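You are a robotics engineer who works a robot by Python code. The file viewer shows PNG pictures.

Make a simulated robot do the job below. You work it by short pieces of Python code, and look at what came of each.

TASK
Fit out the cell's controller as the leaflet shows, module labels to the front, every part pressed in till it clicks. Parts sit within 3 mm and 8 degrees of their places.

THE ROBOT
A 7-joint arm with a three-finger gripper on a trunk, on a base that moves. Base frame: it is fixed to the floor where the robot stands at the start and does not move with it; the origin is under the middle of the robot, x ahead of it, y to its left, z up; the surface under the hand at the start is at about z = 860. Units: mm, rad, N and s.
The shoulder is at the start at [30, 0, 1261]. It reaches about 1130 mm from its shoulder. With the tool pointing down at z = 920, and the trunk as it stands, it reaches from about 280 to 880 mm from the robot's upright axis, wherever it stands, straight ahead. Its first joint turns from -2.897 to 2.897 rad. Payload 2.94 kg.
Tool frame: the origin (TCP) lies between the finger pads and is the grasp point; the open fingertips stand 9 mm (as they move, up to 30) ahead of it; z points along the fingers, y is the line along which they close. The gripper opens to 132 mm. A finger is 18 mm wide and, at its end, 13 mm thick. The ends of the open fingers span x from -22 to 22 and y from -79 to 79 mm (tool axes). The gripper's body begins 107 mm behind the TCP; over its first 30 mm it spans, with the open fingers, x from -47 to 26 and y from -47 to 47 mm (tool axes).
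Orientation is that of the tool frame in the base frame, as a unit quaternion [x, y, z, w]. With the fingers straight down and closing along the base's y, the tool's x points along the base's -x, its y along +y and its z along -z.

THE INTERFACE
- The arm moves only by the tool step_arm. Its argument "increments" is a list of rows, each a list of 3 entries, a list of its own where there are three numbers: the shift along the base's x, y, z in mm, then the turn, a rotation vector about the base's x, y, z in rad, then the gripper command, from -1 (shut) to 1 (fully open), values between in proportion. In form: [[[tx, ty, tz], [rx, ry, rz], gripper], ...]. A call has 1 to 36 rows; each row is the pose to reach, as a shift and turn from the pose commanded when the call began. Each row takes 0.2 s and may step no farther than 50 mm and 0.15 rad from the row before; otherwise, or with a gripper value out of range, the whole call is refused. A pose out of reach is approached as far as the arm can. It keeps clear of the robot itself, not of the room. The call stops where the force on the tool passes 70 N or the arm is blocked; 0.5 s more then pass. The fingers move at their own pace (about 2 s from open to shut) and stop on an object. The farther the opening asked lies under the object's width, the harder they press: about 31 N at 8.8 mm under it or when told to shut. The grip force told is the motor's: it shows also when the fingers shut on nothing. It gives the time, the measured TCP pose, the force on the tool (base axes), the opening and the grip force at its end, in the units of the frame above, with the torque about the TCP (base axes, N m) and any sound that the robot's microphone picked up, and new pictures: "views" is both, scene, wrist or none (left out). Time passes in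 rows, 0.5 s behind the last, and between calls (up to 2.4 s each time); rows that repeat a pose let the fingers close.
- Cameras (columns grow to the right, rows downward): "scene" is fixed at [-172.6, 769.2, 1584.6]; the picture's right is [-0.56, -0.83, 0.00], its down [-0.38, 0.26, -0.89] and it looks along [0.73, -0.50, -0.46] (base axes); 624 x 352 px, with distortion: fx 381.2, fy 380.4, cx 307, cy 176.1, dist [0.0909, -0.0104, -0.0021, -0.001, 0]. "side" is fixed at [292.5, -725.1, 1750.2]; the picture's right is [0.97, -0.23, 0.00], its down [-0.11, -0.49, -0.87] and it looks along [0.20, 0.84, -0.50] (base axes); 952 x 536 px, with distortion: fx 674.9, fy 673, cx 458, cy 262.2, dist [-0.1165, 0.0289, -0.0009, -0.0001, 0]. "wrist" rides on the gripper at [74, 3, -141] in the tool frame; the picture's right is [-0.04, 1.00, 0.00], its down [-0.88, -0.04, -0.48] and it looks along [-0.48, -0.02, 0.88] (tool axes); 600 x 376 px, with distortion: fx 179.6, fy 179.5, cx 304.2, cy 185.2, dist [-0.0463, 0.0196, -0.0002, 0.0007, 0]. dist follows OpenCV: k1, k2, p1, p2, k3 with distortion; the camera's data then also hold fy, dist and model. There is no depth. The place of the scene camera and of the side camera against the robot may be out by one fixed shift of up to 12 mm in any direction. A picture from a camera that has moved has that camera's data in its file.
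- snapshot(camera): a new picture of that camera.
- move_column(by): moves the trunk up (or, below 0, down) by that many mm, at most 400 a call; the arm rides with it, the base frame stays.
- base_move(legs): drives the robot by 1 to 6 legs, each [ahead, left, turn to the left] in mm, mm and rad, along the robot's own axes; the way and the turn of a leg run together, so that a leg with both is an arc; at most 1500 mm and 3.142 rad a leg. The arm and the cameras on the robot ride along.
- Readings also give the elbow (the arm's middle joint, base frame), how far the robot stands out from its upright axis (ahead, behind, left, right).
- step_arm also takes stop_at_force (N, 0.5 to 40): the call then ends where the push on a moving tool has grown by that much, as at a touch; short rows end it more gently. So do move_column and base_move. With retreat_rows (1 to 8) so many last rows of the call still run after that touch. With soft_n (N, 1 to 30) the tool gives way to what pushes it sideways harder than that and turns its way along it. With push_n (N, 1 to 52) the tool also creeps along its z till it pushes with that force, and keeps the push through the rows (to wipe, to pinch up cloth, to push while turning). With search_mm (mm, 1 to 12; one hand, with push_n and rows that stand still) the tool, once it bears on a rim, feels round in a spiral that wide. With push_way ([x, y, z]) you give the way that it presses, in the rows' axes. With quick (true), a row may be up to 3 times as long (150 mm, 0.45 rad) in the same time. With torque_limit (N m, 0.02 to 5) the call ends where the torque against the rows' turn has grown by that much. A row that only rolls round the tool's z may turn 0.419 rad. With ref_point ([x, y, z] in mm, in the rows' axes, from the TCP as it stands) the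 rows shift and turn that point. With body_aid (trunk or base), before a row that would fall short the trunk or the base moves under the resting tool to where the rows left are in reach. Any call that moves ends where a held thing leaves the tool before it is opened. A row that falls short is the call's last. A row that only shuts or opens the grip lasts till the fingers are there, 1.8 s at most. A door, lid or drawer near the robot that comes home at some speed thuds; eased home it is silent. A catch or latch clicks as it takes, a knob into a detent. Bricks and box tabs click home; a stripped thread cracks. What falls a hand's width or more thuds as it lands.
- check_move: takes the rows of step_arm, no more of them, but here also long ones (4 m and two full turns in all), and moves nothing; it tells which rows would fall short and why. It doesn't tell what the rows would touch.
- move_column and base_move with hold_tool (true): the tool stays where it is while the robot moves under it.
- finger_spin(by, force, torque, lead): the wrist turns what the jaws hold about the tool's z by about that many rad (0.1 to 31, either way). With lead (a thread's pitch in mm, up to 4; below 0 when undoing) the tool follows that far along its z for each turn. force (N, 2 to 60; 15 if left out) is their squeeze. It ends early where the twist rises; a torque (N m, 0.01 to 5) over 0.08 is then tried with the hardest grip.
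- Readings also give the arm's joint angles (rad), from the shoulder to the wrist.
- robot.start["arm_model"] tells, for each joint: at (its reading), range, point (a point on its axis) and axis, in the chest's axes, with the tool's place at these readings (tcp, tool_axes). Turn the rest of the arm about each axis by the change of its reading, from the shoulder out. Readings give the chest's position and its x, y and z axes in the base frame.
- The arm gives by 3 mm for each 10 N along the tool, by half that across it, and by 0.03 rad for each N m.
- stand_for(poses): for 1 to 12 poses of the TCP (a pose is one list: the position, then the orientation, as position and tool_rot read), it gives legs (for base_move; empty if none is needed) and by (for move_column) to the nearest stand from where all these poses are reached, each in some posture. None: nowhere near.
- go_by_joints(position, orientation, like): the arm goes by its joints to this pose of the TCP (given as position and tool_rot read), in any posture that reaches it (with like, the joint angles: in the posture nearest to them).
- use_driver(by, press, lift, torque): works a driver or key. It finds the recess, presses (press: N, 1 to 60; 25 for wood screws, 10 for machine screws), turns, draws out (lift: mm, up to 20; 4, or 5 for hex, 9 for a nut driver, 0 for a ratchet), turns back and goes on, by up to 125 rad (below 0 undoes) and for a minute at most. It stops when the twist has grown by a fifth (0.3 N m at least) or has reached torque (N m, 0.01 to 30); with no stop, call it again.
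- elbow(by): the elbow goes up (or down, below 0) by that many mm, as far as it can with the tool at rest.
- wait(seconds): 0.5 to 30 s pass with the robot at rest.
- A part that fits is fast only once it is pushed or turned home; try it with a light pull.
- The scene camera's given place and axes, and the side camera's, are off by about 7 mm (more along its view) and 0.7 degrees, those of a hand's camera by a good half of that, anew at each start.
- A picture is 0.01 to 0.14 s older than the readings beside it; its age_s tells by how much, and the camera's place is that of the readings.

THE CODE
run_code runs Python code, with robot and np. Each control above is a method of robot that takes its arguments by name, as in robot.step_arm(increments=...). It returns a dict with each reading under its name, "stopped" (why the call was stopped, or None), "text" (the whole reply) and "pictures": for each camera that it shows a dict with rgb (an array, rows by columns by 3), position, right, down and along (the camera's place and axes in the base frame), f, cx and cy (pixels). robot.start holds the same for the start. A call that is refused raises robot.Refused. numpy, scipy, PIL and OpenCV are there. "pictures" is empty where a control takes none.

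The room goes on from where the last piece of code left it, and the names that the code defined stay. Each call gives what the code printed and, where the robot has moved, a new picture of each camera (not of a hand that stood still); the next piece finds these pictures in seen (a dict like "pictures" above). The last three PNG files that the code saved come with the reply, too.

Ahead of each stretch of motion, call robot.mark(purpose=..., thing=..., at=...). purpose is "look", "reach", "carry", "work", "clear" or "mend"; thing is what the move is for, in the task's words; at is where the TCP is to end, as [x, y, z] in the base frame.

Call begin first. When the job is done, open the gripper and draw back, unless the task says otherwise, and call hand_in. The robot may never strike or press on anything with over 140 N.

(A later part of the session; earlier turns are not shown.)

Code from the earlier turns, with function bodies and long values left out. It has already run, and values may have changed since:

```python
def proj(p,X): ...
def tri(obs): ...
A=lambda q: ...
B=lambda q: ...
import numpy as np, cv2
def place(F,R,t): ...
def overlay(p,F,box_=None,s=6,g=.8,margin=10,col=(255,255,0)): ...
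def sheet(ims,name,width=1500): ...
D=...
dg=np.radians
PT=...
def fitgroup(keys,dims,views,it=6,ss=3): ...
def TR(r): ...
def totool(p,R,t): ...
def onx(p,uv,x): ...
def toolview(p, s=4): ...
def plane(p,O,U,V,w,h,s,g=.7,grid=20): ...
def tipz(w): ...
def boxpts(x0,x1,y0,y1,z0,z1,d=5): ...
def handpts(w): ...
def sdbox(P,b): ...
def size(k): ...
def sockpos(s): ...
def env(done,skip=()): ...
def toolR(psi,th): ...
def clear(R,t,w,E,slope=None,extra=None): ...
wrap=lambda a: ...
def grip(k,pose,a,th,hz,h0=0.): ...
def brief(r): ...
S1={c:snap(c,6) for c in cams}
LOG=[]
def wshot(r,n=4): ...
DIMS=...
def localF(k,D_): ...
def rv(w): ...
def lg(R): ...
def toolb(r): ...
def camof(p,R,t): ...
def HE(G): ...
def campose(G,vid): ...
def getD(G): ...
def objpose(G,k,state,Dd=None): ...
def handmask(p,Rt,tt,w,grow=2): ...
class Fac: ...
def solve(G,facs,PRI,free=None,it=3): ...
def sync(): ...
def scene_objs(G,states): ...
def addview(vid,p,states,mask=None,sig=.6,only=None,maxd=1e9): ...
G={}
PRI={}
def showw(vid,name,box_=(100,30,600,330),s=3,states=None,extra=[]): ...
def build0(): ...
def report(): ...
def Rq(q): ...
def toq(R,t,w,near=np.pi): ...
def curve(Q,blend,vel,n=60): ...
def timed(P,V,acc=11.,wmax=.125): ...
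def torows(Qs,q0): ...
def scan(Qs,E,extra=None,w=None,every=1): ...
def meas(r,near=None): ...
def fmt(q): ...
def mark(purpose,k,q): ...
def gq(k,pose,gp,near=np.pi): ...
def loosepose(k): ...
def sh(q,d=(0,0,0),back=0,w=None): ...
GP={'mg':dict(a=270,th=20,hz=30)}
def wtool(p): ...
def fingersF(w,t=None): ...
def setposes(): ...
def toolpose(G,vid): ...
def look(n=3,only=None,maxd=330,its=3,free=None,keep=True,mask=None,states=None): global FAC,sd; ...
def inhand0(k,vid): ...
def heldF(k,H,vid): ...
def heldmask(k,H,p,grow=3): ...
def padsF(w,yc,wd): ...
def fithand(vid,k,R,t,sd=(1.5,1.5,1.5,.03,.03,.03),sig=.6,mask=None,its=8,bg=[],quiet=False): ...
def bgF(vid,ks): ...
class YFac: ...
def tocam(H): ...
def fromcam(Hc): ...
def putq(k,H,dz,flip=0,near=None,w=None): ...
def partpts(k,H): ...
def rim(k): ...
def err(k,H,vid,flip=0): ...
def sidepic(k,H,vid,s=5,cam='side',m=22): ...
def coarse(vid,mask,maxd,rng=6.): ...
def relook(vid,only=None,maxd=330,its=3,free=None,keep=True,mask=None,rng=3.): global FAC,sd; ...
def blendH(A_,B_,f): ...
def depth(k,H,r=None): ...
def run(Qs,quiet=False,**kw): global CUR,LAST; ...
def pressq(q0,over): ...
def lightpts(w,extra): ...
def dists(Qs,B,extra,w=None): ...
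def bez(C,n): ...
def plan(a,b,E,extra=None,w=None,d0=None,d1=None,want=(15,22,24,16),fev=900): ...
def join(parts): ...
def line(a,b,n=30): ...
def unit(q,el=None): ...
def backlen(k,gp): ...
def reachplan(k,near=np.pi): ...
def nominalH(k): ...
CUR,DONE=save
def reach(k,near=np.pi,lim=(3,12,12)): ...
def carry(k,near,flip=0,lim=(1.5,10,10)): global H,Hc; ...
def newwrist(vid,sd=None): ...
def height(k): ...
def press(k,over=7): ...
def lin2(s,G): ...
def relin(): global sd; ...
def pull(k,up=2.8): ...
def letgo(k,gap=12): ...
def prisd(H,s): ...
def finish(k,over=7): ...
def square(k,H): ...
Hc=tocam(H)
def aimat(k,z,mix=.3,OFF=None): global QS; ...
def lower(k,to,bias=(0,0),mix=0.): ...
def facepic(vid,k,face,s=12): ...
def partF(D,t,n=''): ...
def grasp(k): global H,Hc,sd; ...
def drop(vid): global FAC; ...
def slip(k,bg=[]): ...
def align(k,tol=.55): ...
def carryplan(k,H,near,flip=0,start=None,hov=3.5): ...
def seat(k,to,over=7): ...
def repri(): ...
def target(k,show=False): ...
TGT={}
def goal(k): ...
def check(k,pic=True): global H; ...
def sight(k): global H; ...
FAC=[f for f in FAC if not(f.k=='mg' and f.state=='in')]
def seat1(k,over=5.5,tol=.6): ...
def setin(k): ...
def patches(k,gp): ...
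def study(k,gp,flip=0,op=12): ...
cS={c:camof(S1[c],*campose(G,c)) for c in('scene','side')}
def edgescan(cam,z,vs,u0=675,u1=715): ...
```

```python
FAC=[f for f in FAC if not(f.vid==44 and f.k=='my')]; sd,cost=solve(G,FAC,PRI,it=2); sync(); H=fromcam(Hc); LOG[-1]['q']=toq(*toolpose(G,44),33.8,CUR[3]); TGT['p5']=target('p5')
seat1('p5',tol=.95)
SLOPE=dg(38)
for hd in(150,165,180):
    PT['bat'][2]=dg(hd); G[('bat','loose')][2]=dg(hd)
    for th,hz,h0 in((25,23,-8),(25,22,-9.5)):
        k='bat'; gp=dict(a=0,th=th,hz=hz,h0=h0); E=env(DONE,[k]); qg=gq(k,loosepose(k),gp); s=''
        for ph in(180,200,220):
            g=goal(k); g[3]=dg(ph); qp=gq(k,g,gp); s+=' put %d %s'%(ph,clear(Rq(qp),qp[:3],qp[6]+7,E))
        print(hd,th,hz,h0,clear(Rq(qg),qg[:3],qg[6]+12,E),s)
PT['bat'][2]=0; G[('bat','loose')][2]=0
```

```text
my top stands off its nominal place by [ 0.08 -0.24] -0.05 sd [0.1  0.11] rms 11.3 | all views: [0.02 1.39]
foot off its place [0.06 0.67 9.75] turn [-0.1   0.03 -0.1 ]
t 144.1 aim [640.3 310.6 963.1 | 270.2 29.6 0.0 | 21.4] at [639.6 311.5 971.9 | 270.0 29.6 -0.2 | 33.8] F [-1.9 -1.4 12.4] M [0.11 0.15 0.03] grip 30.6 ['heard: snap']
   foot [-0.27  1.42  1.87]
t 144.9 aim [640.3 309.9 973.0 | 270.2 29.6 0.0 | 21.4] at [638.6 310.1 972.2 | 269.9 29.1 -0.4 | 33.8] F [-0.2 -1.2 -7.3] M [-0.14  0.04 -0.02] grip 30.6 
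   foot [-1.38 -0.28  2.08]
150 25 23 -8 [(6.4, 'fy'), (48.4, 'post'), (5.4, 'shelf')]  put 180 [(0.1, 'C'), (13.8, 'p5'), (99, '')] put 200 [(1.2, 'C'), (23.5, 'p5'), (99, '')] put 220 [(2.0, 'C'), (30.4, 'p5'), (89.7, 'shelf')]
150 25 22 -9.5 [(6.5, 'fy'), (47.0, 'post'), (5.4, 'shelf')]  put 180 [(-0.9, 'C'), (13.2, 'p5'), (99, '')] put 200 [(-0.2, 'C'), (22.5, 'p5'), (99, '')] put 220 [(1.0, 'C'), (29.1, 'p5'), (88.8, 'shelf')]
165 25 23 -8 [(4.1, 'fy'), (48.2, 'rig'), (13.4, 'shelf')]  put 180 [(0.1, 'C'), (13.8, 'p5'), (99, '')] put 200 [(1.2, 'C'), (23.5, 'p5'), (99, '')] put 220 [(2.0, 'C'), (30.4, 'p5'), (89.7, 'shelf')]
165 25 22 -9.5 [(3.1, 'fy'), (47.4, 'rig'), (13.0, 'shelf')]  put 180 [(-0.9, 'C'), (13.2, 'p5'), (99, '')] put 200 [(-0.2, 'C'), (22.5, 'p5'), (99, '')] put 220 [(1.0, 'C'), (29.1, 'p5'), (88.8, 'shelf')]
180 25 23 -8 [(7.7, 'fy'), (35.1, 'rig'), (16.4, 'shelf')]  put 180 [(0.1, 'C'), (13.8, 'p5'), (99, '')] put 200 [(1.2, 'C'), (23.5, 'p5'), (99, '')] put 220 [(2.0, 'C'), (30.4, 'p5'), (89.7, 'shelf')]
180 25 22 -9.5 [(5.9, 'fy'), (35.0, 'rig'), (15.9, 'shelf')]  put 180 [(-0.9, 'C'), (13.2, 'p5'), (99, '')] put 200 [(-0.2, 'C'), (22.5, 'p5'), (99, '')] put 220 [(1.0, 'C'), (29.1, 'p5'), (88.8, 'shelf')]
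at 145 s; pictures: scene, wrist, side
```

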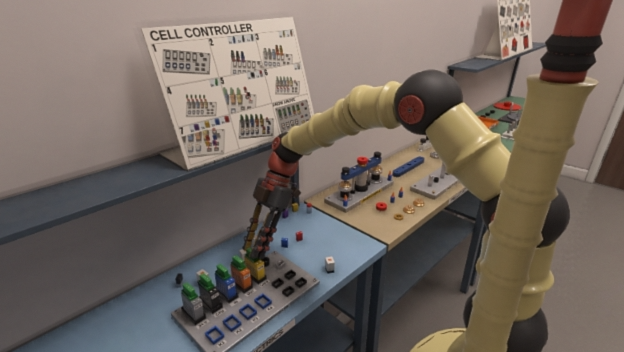

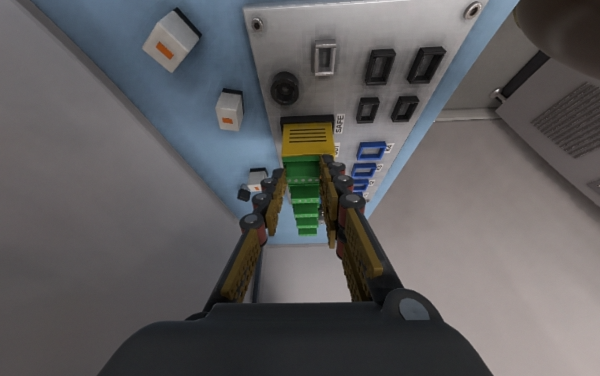

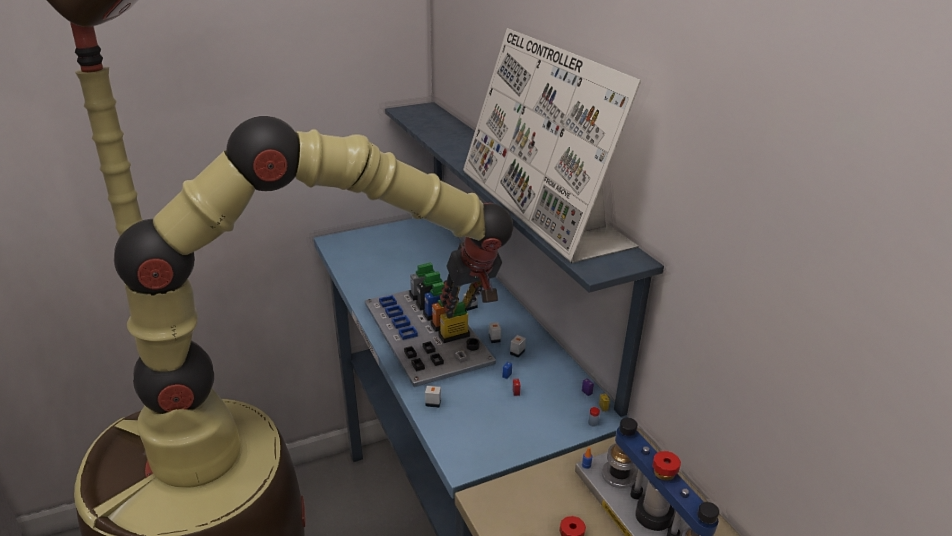

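```python
GP['bat']=dict(a=180,th=28,hz=21.3,h0=-2.8,el=38,out=45,tolx=.7,tolz=.9,toly=.6,open=14)
E=env(DONE,['bat']); g=goal('bat'); g[3]+=dg(25); qp=gq('bat',g,GP['bat']); print(clear(Rq(qp),qp[:3],qp[6]+9,E),clear(Rq(qp),qp[:3],qp[6]+9,{k:v for k,v in E.items() if k!='C'}))
letgo('p5',9)
qg=reach('bat',np.pi,lim=(2.5,12,10)); showw(len(LOG)-1,'a.png',(255,120,355,215),6);
```

```text
[(1.5, 'C'), (26.1, 'p5'), (99, '')] [(7.5, 'my'), (26.1, 'p5'), (99, '')]
   clear [(2.7, 'my', 0), (33.8, 'shelf', 4), (11.9, 'shelf', 0)]
t 146.8 aim [640.4 294.7 997.5 | 270.2 29.6 0.0 | 42.5] at [639.9 294.9 999.7 | 270.1 29.3 0.2 | 42.2] F [-0.6  0.  -0.2] M [-0.01  0.02  0.  ] grip 0.0 
bat reach 19 rows, to [755.4 -23.0 907.5 | 180.0 28.0 0.0 | 31.6] [(7.0, 'bat', 17), (30.8, 'shelf', 1), (19.9, 'shelf', 0)] top z 1003
t 151.1 aim [756.8 -22.3 905.0 | 180.0 28.0 0.0 | 31.6] at [755.3 -22.7 907.7 | 180.2 28.0 -0.1 | 31.8] F [-0.4 -0.1 -0.5] M [-0.02  0.01  0.  ] grip 0.0 
   joints [0.178, 0.237, 0.62, 1.389, 0.396, 0.459, -0.686] trunk [-106.0, 434.0]
view 45 coarse [0. 0.] rC:0.31 fp:0.37 fb:0.36 fr:0.46 bat:0.67 e [ 0.    0.59 -0.46] [ 0.7 -2.9 -0.6] 
  hand [755.9 -22.0 907.3 | 180.1 28.1 -0.1 | 31.8] off the aim [-0.95  0.27  2.27] [ 0.15  0.15 -0.08]
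   off the grip: tool axes [-0.28  1.08  0.4 ] turn [ 0.14  0.15 -0.08]
at 151 s; pictures: scene, wrist, side, a.png
```

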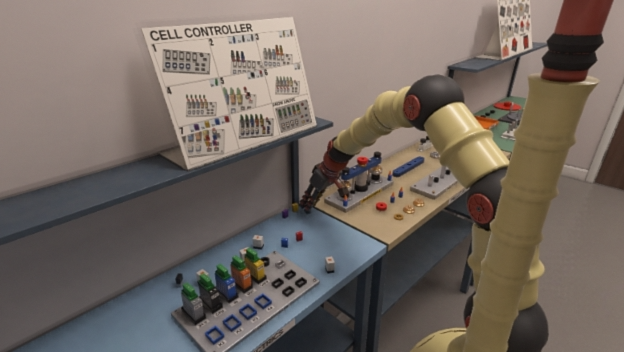

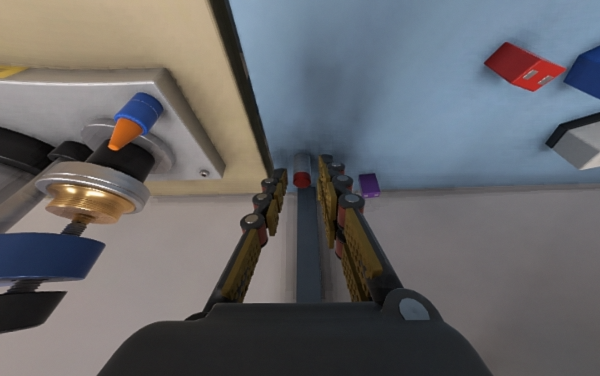

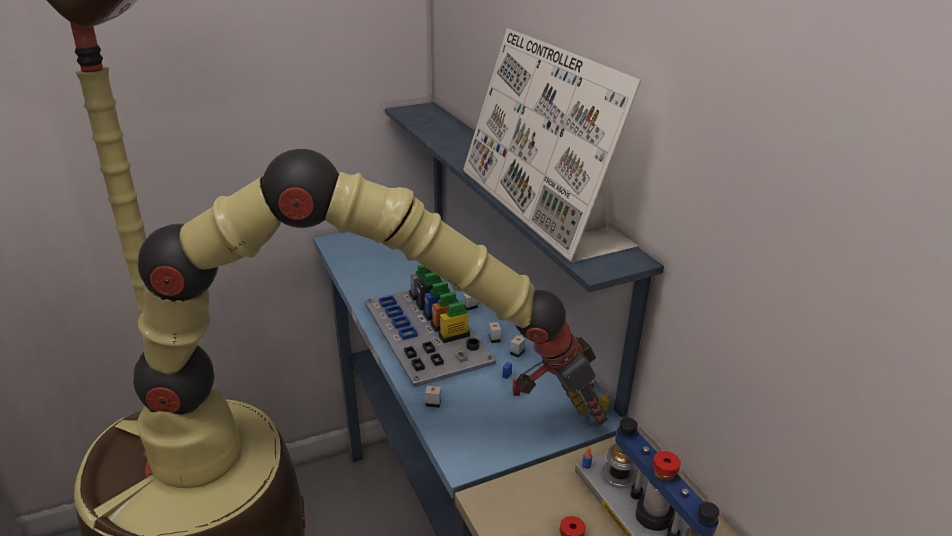

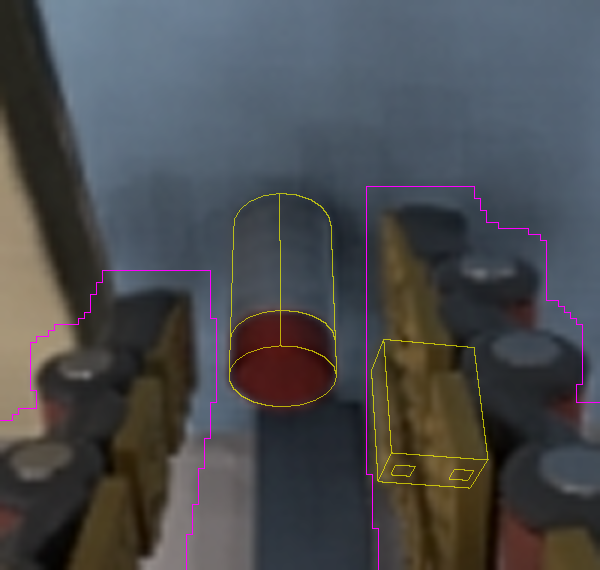

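```python
grasp('bat'); vid=len(LOG)-1
Hf=fithand(vid,'bat',*H,sd=(1,.5,.3,.02,.1,.001))
def raw(vid,bx,s,g=.55): return cv2.resize((255*(LOG[vid]['p']['rgb'][bx[1]:bx[3],bx[0]:bx[2]]/255.)**g).astype(np.uint8),None,fx=s,fy=s,interpolation=cv2.INTER_CUBIC)
bx=(280,140,326,196); sheet([raw(vid-1,bx,8),raw(vid,bx,8),showw(vid,None,bx,8,extra=heldF('bat',H,vid))],'a.png')
```

```text
t 152.4 aim [756.4 -23.4 905.2 | 179.9 28.0 0.0 | 5.6] at [754.9 -22.9 907.3 | 179.8 28.0 -0.0 | 17.7] F [ 0.1 -0.7 -1.1] M [0.   0.02 0.  ] grip 31.5 
view 46 coarse [0. 0.] rC:0.32 fp:0.42 fb:0.38 fr:0.46 e [ 0.22  0.82 -0.87] [ 0.9 -0.9 -1.1] 
  hand [755.2 -23.2 906.8 | 179.7 28.1 -0.1 | 17.7] off the aim [-1.2   0.2   1.54] [-0.2   0.06 -0.1 ]
in hand: moved [-0.05 -0.14 -0.02] [-0.01  0.01 -0.  ] sd [0.26 0.11 0.14] [0.22 0.17 0.57] rms 6.3 middle in tool [ 2.82 -0.14 27.61]
in hand: moved [-0.25 -0.34 -0.14] [-0.59  1.42  0.  ] sd [0.43 0.12 0.25] [0.72 1.33 0.06] rms 6.0 middle in tool [ 3.05 -0.34 27.62]
at 152 s; pictures: scene, wrist, side, a.png
```

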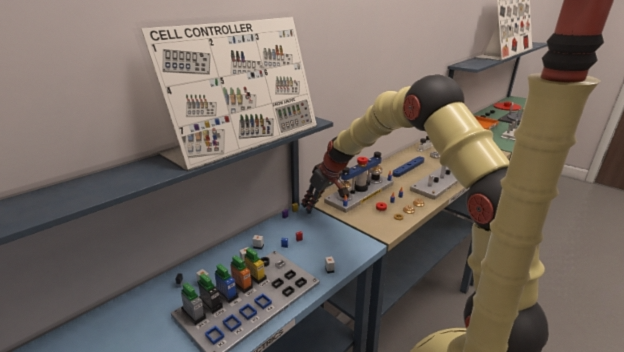

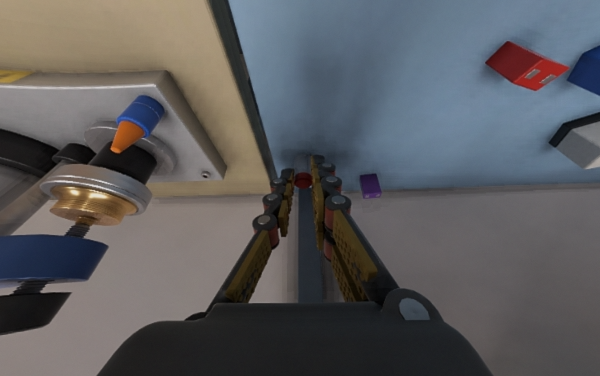

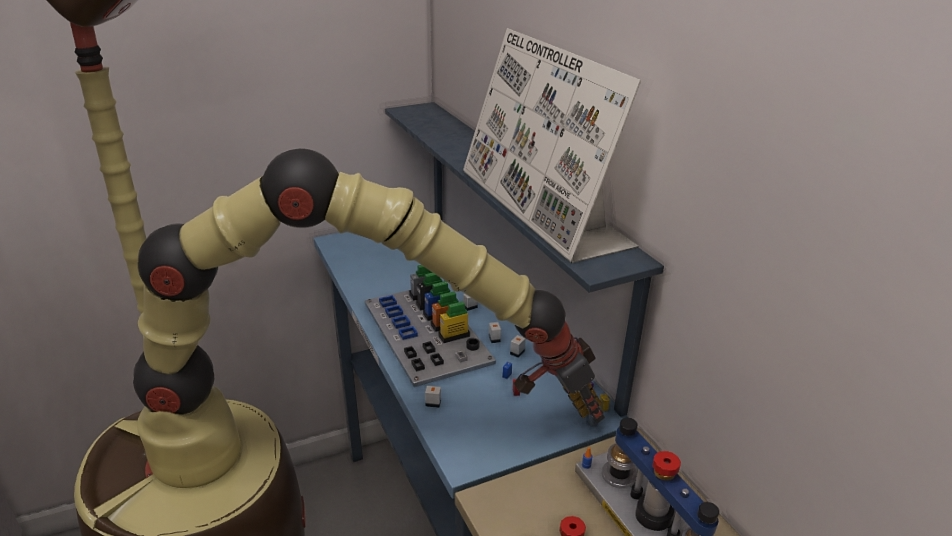

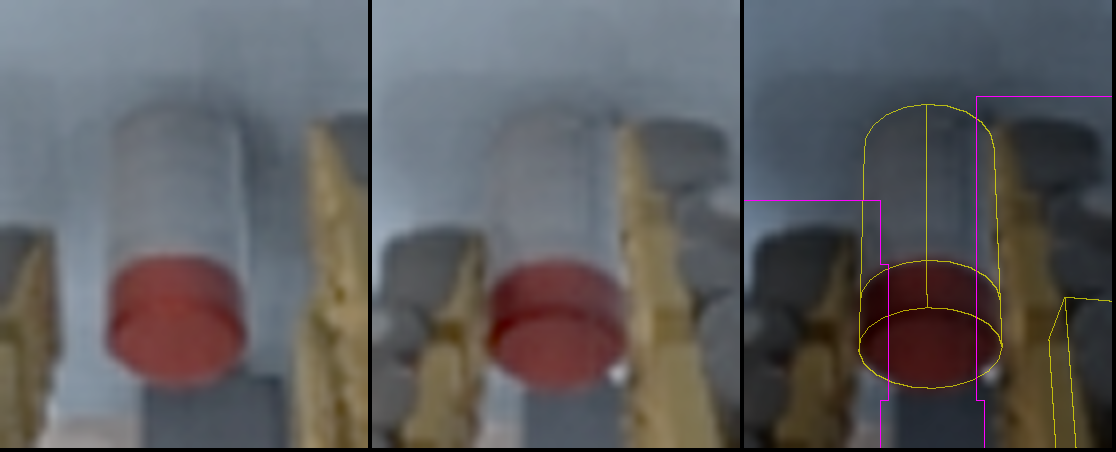

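```python
carry('bat',dg(205),dg(25)); vid=len(LOG)-1
Hf=fithand(vid,'bat',*H,sd=(1,.5,.3,.02,.1,.001),bg=bgF(vid,['C'])); err('bat',Hf,vid,dg(25))
bx=(280,130,326,196); sheet([raw(vid,bx,8),showw(vid,None,bx,8,extra=heldF('bat',H,vid)),sidepic('bat',H,vid,11,m=7)],'a.png')
```

```text
bat carry 13 rows, to [644.1 265.6 935.0 | 205.1 28.1 -0.0 | 5.6] [(12.1, 'my', 11), (34.7, 'rig', 0), (34.3, 'shelf', 0)] part (15.0, 'fb', 4) top z 953
t 155.5 aim [645.5 266.3 932.5 | 205.1 28.1 -0.0 | 5.6] at [644.3 265.6 935.2 | 205.2 28.0 -0.0 | 17.7] F [-0.4  0.5 -0.2] M [-0.03  0.02  0.01] grip 31.1 
   joints [-0.232, -0.129, 0.723, 1.73, 0.48, 0.4, -0.799]
view 47 coarse [ 1.5 -0.7] p1:0.76 p2:0.51 p3:0.57 p4:0.77 p5:0.79 rC:0.27 fb:0.32 fr:0.41 K0:0.41 K1:0.38 K2:0.41 K3:0.42 F0:0.47 F1:0.56 F2:0.61 U:0.71 C:0.44 e [ 1.23 -0.66 -0.32] [ 2.1 -0.1 -0.7] 
  hand [644.8 266.1 934.6 | 205.1 28.0 -0.0 | 17.7] off the aim [-0.72 -0.29  2.06] [ 0.09 -0.07 -0.01]
in hand: moved [ 0.28 -0.35  0.03] [-0.18 -0.05 -0.04] sd [0.18 0.06 0.13] [0.19 0.16 0.55] rms 6.6 middle in tool [ 2.51 -0.38 27.91]
foot off its place [ 0.69  0.39 15.99] turn [-0.02  0.06  0.1 ]
in hand: moved [-0.07 -0.31  0.26] [-0.42 -0.46 -0.  ] sd [0.27 0.06 0.2 ] [0.3  0.45 0.06] rms 6.7 middle in tool [ 2.72 -0.34 27.55]
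foot off its place [ 0.96  0.02 16.25] turn [-0.21 -0.53  0.1 ]
at 155 s; pictures: scene, wrist, side, a.png
```

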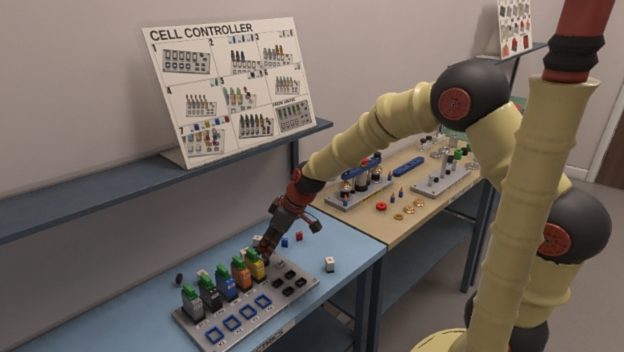

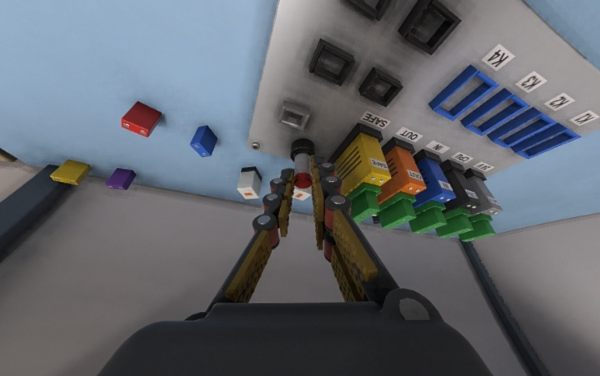

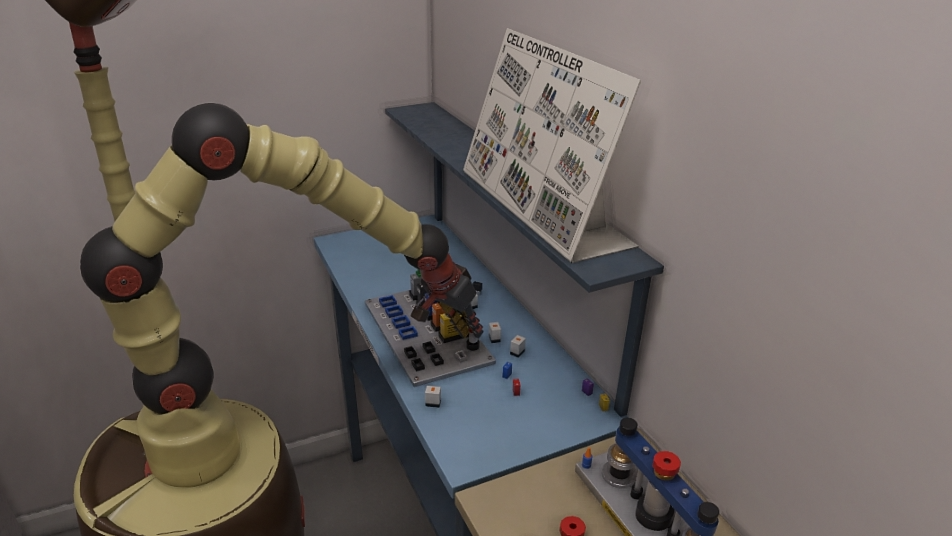

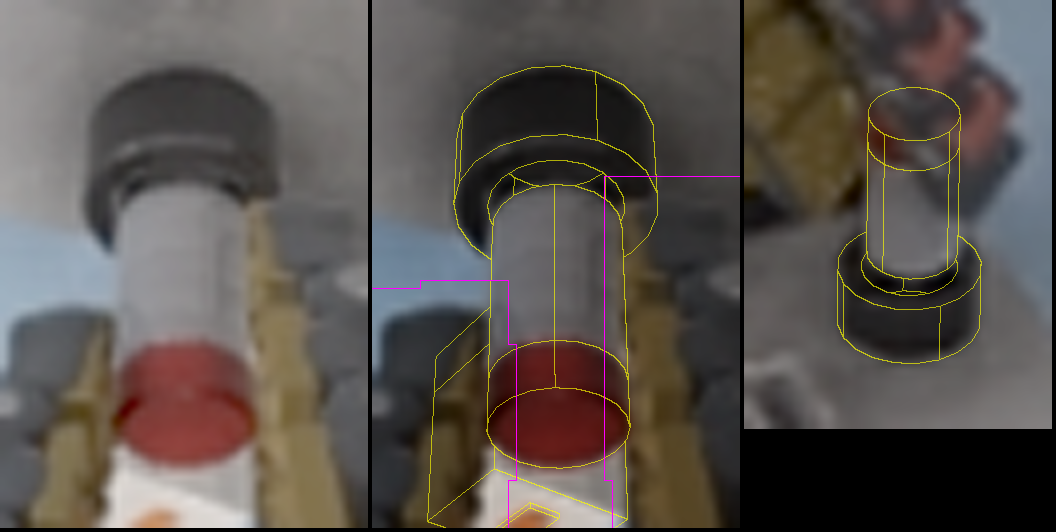

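```python
H=blendH(H,Hf,.5); Hc=tocam(H)
def finish(k,over=6,up=2.5):
    heard,z=press(k,over); assert heard and abs(z)<2,'not home'
    assert pull(k,up),'loose'
    setin(k)
def seat(k,to,over=6,tol=.9):
    align(k,tol)
    assert lower(k,to,mix=.15),'not entered'
    finish(k,over)
seat('bat',6.5)
SLOPE=dg(38); print(PT['usb'][:2],np.degrees(PT['usb'][2]),size('usb'),D['uh'])
for th in(33,36):
    for hz,h0 in((19,0),(19,-2),(18,-3)):
        study('usb',dict(a=180,th=th,hz=hz,h0=h0),0)
study('usb',dict(a=180,th=34,hz=19,h0=-2),np.pi)
```

```text
foot off its place [ 0.82  0.21 16.12] turn [-0.12 -0.23  0.1 ]
t 156.6 aim [645.0 266.1 922.9 | 204.8 27.9 -0.2 | 5.6] at [642.7 266.3 926.2 | 205.1 27.6 -0.3 | 17.7] F [-1.1 -0.5  2.3] M [-0.06  0.   -0.01] grip 30.7 
   foot [-0.33 -0.12  7.37]
t 157.6 aim [645.6 266.4 910.4 | 204.8 27.9 -0.2 | 5.6] at [644.8 266.4 918.8 | 205.0 27.9 -0.3 | 17.7] F [-5.7 -2.1 14.4] M [0.02 0.06 0.  ] grip 31.2 ['heard: snap']
   foot [1.9  0.04 0.02]
t 158.7 aim [645.0 266.1 918.9 | 204.8 27.9 -0.2 | 5.6] at [644.9 266.4 918.9 | 205.1 27.5 -0.3 | 17.7] F [-1.4 -0.1 -3.9] M [-0.03  0.07 -0.03] grip 30.7 
   foot [ 1.74 -0.02  0.05]
[np.float64(759.978264833478), np.float64(472.66590708668923)] -48.43482465051294 (21.1400780200616, 9.708847405770127, 31.006572689942683) 9.444077408637435
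usb {'a': 180, 'th': 33, 'hz': 19, 'h0': 0} pads [187, 44, 73] | pick cam 132 [(5.7, 'bench'), (25.5, 'p1'), (32.1, 'shelf')] | put cam 270 [(1.6, 'U'), (68.9, 'bat'), (51.1, 'shelf')]
usb {'a': 180, 'th': 33, 'hz': 19, 'h0': -2} pads [207, 77, 63] | pick cam 132 [(5.7, 'bench'), (25.8, 'p1'), (31.3, 'shelf')] | put cam 270 [(0.2, 'U'), (67.4, 'bat'), (51.1, 'shelf')]
usb {'a': 180, 'th': 33, 'hz': 18, 'h0': -3} pads [230, 96, 68] | pick cam 132 [(4.7, 'bench'), (25.1, 'p1'), (31.8, 'shelf')] | put cam 270 [(0.2, 'U'), (66.0, 'bat'), (51.7, 'shelf')]
usb {'a': 180, 'th': 36, 'hz': 19, 'h0': 0} pads [186, 44, 72] | pick cam 132 [(4.8, 'bench'), (20.5, 'p1'), (44.0, 'shelf')] | put cam 270 [(1.1, 'U'), (67.3, 'board'), (56.2, 'shelf')]
usb {'a': 180, 'th': 36, 'hz': 19, 'h0': -2} pads [208, 75, 64] | pick cam 132 [(4.8, 'bench'), (20.4, 'p1'), (43.3, 'shelf')] | put cam 270 [(0.2, 'U'), (66.8, 'board'), (56.2, 'shelf')]
usb {'a': 180, 'th': 36, 'hz': 18, 'h0': -3} pads [231, 94, 70] | pick cam 132 [(3.8, 'bench'), (19.5, 'p1'), (43.7, 'shelf')] | put cam 270 [(0.2, 'U'), (65.6, 'board'), (56.8, 'shelf')]
usb {'a': 180, 'th': 34, 'hz': 19, 'h0': -2} pads [207, 76, 64] | pick cam 132 [(5.4, 'bench'), (23.9, 'p1'), (35.3, 'shelf')] | put cam 90 [(0.2, 'U'), (2.4, 'p5'), (53.0, 'shelf')]
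at 159 s; pictures: scene, wrist, side
```

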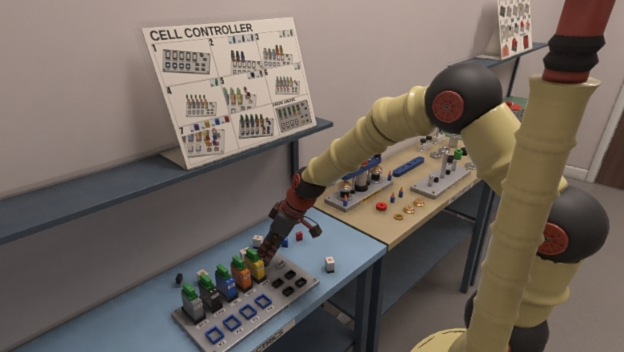

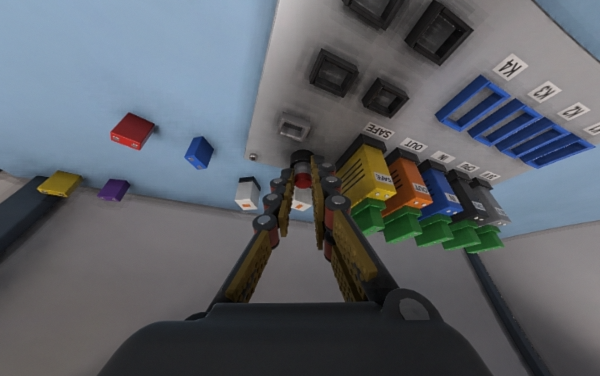

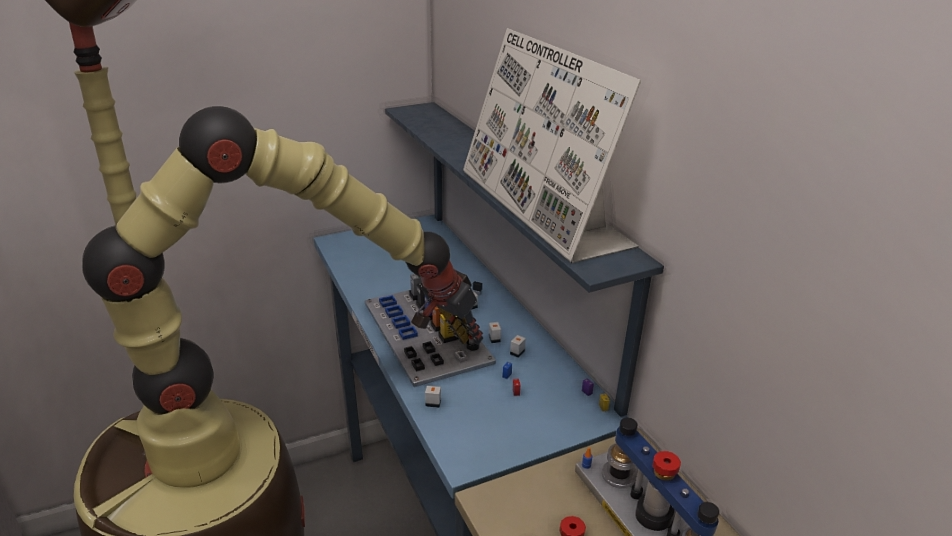

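```python
GP['usb']=dict(a=180,th=33,hz=20.5,h0=-1,tolx=1.2,tolz=1.,toly=.6,open=14,out=25)
letgo('bat',9)
qg=reach('usb',dg(132),lim=(3,14,14)); showw(len(LOG)-1,'a.png',(255,120,355,215),6);
```

```text
clear [(1.5, 'bat', 0), (26.6, 'p5', 0), (99, '', 0)]
t 161.6 aim [631.2 259.7 945.5 | 204.8 27.9 -0.2 | 26.6] at [629.5 260.8 947.3 | 205.2 27.8 0.1 | 26.3] F [ 0.2 -0.6  0.1] M [ 0.02 -0.03 -0.02] grip 0.1 
usb reach 16 rows, to [750.9 482.9 904.3 | 131.6 33.0 0.0 | 23.7] [(7.0, 'usb', 14), (27.0, 'p1', 15), (18.8, 'shelf', 12)] top z 1005
t 165.2 aim [752.3 483.6 901.8 | 131.6 33.0 0.0 | 23.7] at [752.1 484.3 902.3 | 131.7 32.9 0.4 | 23.1] F [-0.8  0.6  0.2] M [ 0.01 -0.   -0.03] grip 0.1 
   joints [-0.785, 0.525, 0.548, 1.025, -0.665, 1.068, 1.782] trunk [-106.0, 434.0]
view 48 coarse [0. 0.] p1:0.78 rB:0.29 rD:0.38 usb:0.51 e [ 0.18 -0.39  0.31] [ 0.7 -3.8 -0.6] 
  hand [751.3 483.9 903.4 | 131.6 33.1 0.1 | 23.1] off the aim [-1.    0.29  1.55] [0.03 0.13 0.15]
   off the grip: tool axes [0.79 1.15 0.45] turn [-0.61  0.13  0.15]
at 165 s; pictures: scene, wrist, side, a.png
```

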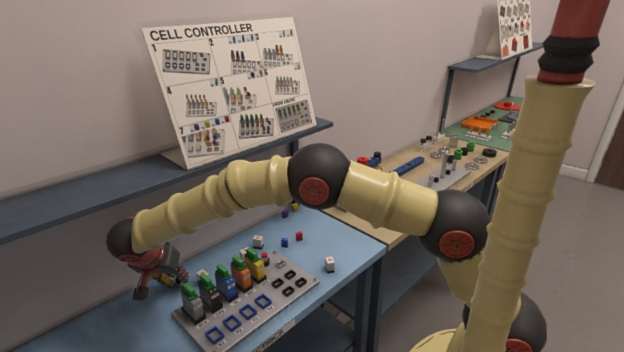

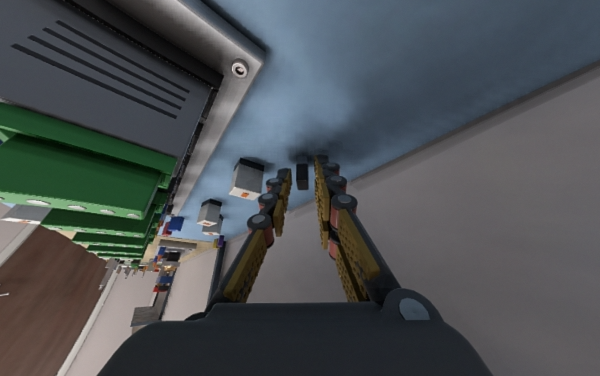

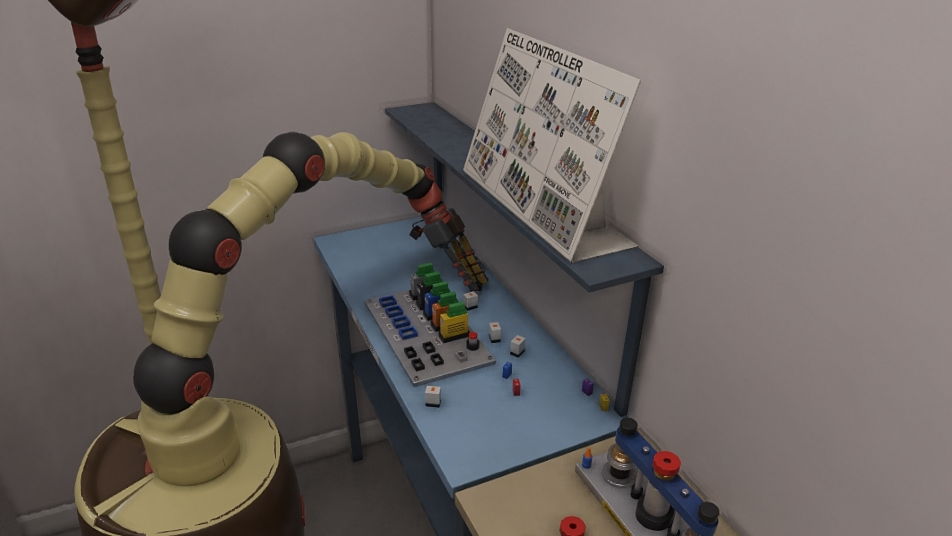

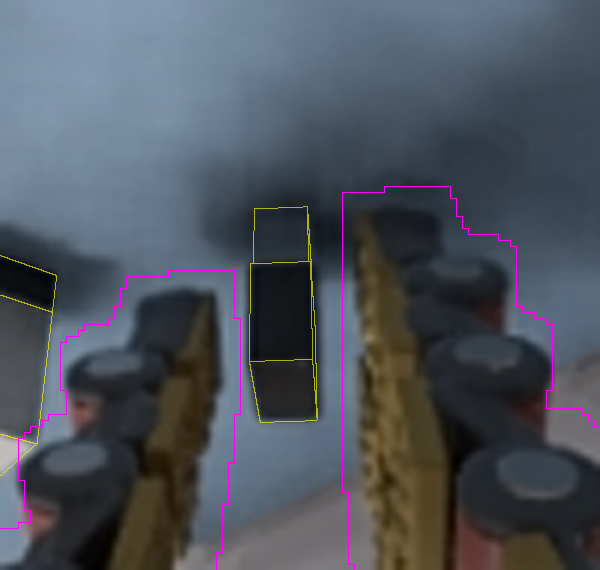

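```python
grasp('usb')
Qs,qp=carryplan('usb',H,dg(270),0)
E=env(DONE,['usb'])
for q_ in Qs[::2]: print(fmt(q_),clear(Rq(q_),q_[:3],10,E,extra=partpts('usb',H)))
```

```text
t 166.2 aim [751.8 482.5 902.7 | 132.2 33.0 0.0 | 0.0] at [749.8 482.2 905.2 | 131.9 32.9 -0.0 | 11.9] F [-0.2  0.1 -0.2] M [-0.05 -0.01 -0.01] grip 28.3 
view 49 coarse [0.8 3.7] p1:0.81 rB:0.31 rD:0.61 e [0.76 2.51 0.13] [ 0.  -0.9 -2. ] 
  hand [750.6 484.2 904.9 | 131.8 33.0 -0.1 | 11.9] off the aim [-1.18  1.75  2.21] [-0.37 -0.03 -0.14]
in hand: moved [-0.17  0.31  0.05] [ 0.13 -0.    1.17] sd [0.25 0.07 0.13] [0.22 0.17 0.44] rms 7.9 middle in tool [ 1.06  0.31 28.74]
usb carry 24 rows, to [615.1 230.3 929.6 | 270.0 33.0 -0.0 | 0.0] [(11.1, 'my', 15), (32.3, 'p1', 0), (26.9, 'shelf', 0)] part (12.5, 'bench', 0) top z 977
[750.3 481.8 910.2 | 132.3 33.0 -0.0 | 0.0] [(14.1, 'bench'), (32.3, 'p1'), (26.9, 'shelf'), (5.4, 'bench')]
[750.6 473.5 917.3 | 139.7 33.0 -0.0 | 0.0] [(20.7, 'rD'), (40.1, 'p1'), (30.5, 'shelf'), (12.5, 'bench')]
[750.1 447.9 930.9 | 153.4 33.0 -0.0 | 0.0] [(16.0, 'rD'), (39.5, 'p1'), (39.5, 'shelf'), (18.9, 'rD')]
[745.6 419.0 944.1 | 167.7 33.0 -0.0 | 0.0] [(15.7, 'rD'), (51.7, 'p2'), (50.7, 'shelf'), (15.4, 'rD')]
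[737.4 390.3 955.7 | 182.0 33.0 -0.0 | 0.0] [(26.1, 'rD'), (47.0, 'p3'), (55.8, 'shelf'), (27.9, 'rD')]
[725.8 362.2 965.2 | 196.3 33.0 -0.0 | 0.0] [(36.0, 'p4'), (45.5, 'p4'), (56.7, 'shelf'), (52.1, 'rD')]
[711.1 334.8 972.3 | 210.6 33.0 -0.0 | 0.0] [(29.0, 'p5'), (46.4, 'p5'), (55.9, 'shelf'), (42.6, 'rB')]
[693.3 308.3 976.5 | 224.8 33.0 -0.0 | 0.0] [(13.5, 'p5'), (53.4, 'p5'), (54.6, 'shelf'), (32.7, 'my')]
[672.4 282.6 977.0 | 239.1 33.0 -0.0 | 0.0] [(13.3, 'p5'), (62.1, 'shelf'), (52.3, 'shelf'), (19.8, 'my')]
[648.2 257.7 971.9 | 253.4 33.0 -0.0 | 0.0] [(21.8, 'p5'), (68.1, 'shelf'), (44.4, 'shelf'), (22.5, 'bat')]
[623.9 236.8 958.0 | 265.9 33.0 -0.0 | 0.0] [(30.9, 'bat'), (83.7, 'shelf'), (37.9, 'shelf'), (16.7, 'bat')]
[615.1 230.3 935.1 | 270.0 33.0 -0.0 | 0.0] [(18.6, 'bat'), (84.9, 'bat'), (41.8, 'shelf'), (9.0, 'U')]
at 166 s; pictures: scene, wrist, side
```

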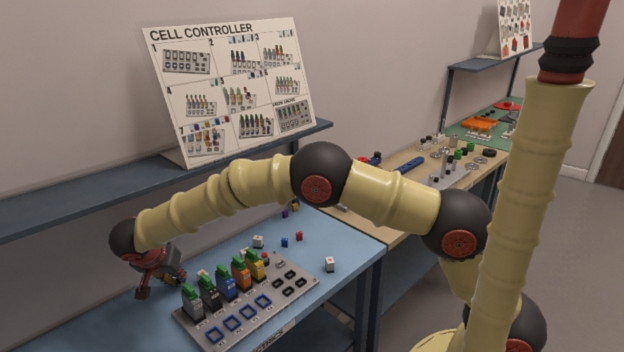

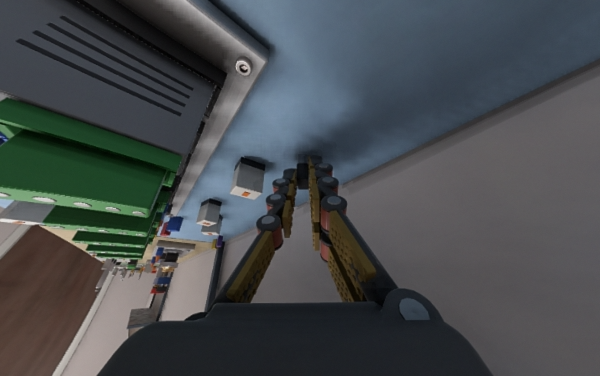

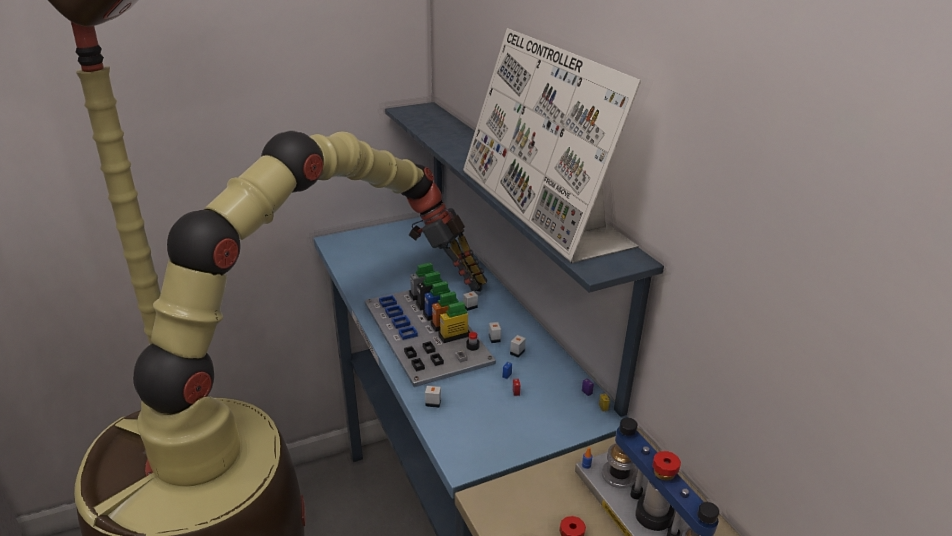

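```python
FAC=[f for f in FAC if not(f.vid==48 and f.k=='p1')]; sd,cost=solve(G,FAC,PRI,it=2); sync()
Hn=nominalH('usb'); G[('e',49)]=np.zeros(6)
_co=coarse; coarse=lambda *a:np.zeros(2)
relook(49,only=['rB','rD','rC'],mask=heldmask('usb',Hn,LOG[49]['p'],5),its=4); drop(49); coarse=_co
H=square('usb',inhand0('usb',49)); Hc=tocam(H); slip('usb'); print(size('usb'))
bx=(285,145,322,197)
sheet([raw(48,bx,10,.4),raw(49,bx,10,.4),overlay(camof(LOG[49]['p'],*HE(G)),place(localF('usb',D),*H),bx,s=10,g=.4),raw(44,(232,175,262,205),10,.5),raw(15,(200,160,236,196),10,.5)],'a.png',1900)
```

```text
view 49 coarse [0. 0.] rB:0.30 rD:0.42 e [ 0.65  0.05 -0.7 ] [ 0.3 -0.6  1.4] 
  hand [750.5 481.8 904.0 | 132.0 32.9 -0.1 | 11.9] off the aim [-1.29 -0.72  1.38] [-0.18 -0.05 -0.14]
in hand: moved [0.34 0.2  0.07] [ 0.1  -0.    1.36] sd [0.24 0.07 0.13] [0.22 0.17 0.43] rms 7.7 middle in tool [ 1.96  0.2  27.66]
(21.091565960687632, 9.915354945515613, 30.977742544474847)
at 166 s; pictures: a.png
```

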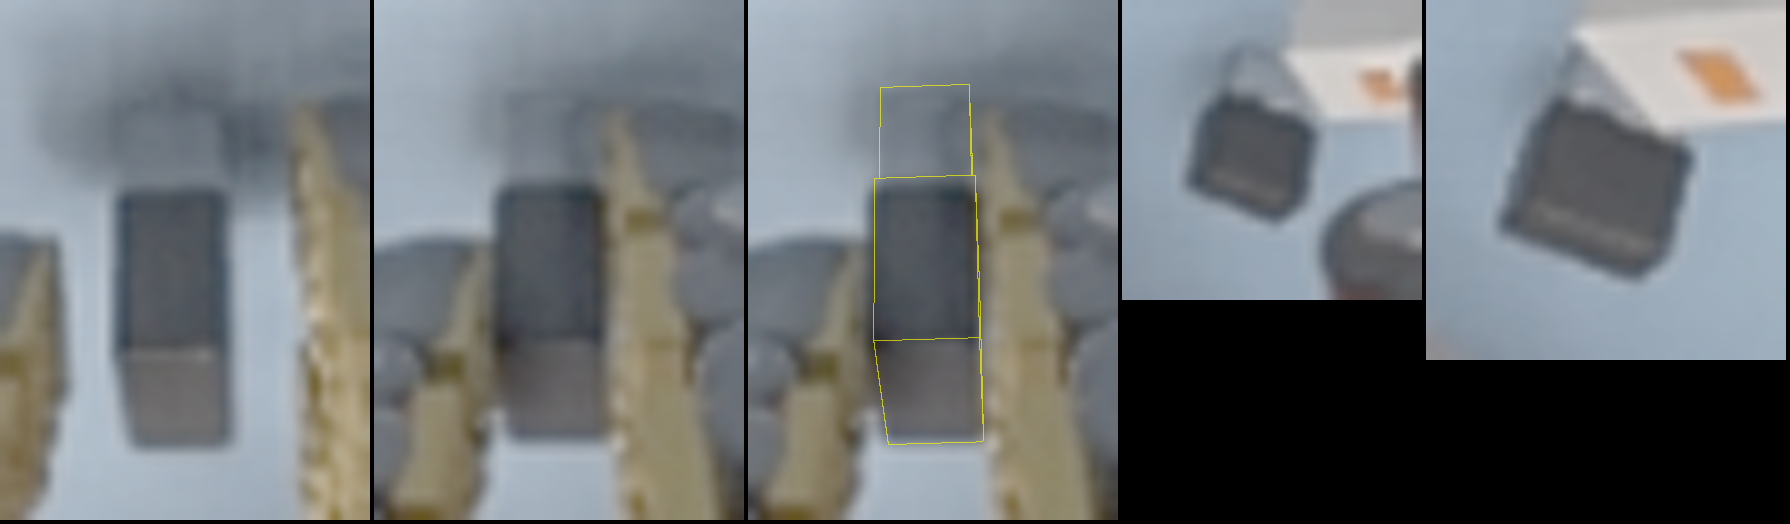

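```python
PRI['Uw']=(np.array([11.5]),np.array([.2])); G['Uw'][0]=11.5; PRI['Ucw']=(np.array([9.]),np.array([1.])); PRI['Ucl']=(np.array([18.6]),np.array([.5])); sync()
UF=[f for f in FAC if f.k=='usb']; print([f.vid for f in UF])
for it in range(4):
    for f in UF: f.lin(G)
    sd,cost=solve(G,UF,PRI,free=DIMS['u']+[('usb','loose')],it=2); sync()
print({k:round(D[k],2) for k in DIMS['u']},PT['usb'][:2],np.degrees(PT['usb'][2]),[round(f.rms/f.v.y.std(),2) for f in UF],{k:round(D[k],2) for k in DIMS['U']})
H=square('usb',inhand0('usb',49)); Hc=tocam(H); slip('usb');
carry('usb',dg(270),0); vid=len(LOG)-1
bx=(280,130,326,196); sheet([raw(vid,bx,8),showw(vid,None,bx,8,extra=heldF('usb',H,vid)),sidepic('usb',H,vid,11,m=7)],'a.png')
```

```text
['scene', 'side', 0, 2, 6, 8, 13, 15, 42, 48]
{'Ul': 20.93, 'Uw': 10.97, 'Uh': 30.66, 'Ub': 12.52, 'Ucl': 19.17, 'Ucw': 12.3} [np.float64(759.954972474827), np.float64(472.7412105683192)] -48.03722377152371 [np.float64(0.35), np.float64(0.29), np.float64(0.21), np.float64(0.27), np.float64(0.41), np.float64(0.43), np.float64(0.48), np.float64(0.29), np.float64(0.34), np.float64(0.35)] {'ul': 16.27, 'uw': 25.05, 'ut': 2.41, 'uh': 9.44}
in hand: moved [ 0.95 -0.02  0.03] [ 0.05 -0.    0.35] sd [0.24 0.07 0.13] [0.22 0.17 0.44] rms 6.2 middle in tool [ 1.57 -0.02 28.2 ]
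usb carry 24 rows, to [615.1 232.1 928.8 | 270.1 32.9 -0.0 | 0.0] [(11.9, 'p5', 17), (32.8, 'p1', 0), (26.6, 'shelf', 0)] part (13.6, 'bench', 0) top z 973
t 171.4 aim [616.5 232.8 926.3 | 270.1 32.9 -0.0 | 0.0] at [616.1 232.5 926.8 | 269.9 32.9 -0.1 | 11.9] F [-0.  -0.1  0.5] M [0.04 0.   0.03] grip 31.4 
   joints [0.005, 0.094, 0.709, 1.466, 0.648, 1.087, -2.135]
view 50 coarse [0. 0.] rA:0.55 rB:0.30 rC:0.32 fb:0.50 bat:0.45 K3:0.39 F0:0.34 F1:0.34 F2:0.23 F3:0.28 e [ 0.35 -0.39  0.22] [2.5 1.9 1.3] 
  hand [615.6 231.6 926.9 | 269.9 33.0 -0.2 | 11.9] off the aim [-0.98 -1.19  0.67] [-0.13  0.06 -0.17]
in hand: moved [ 0.16 -0.28  0.04] [-0.02 -0.03  0.46] sd [0.22 0.08 0.12] [0.22 0.17 0.45] rms 6.8 middle in tool [ 2.25 -0.31 27.6 ]
foot off its place [ 0.37 -0.53 11.21] turn [ 0.06  0.14 -0.04]
at 171 s; pictures: scene, wrist, side, a.png
```

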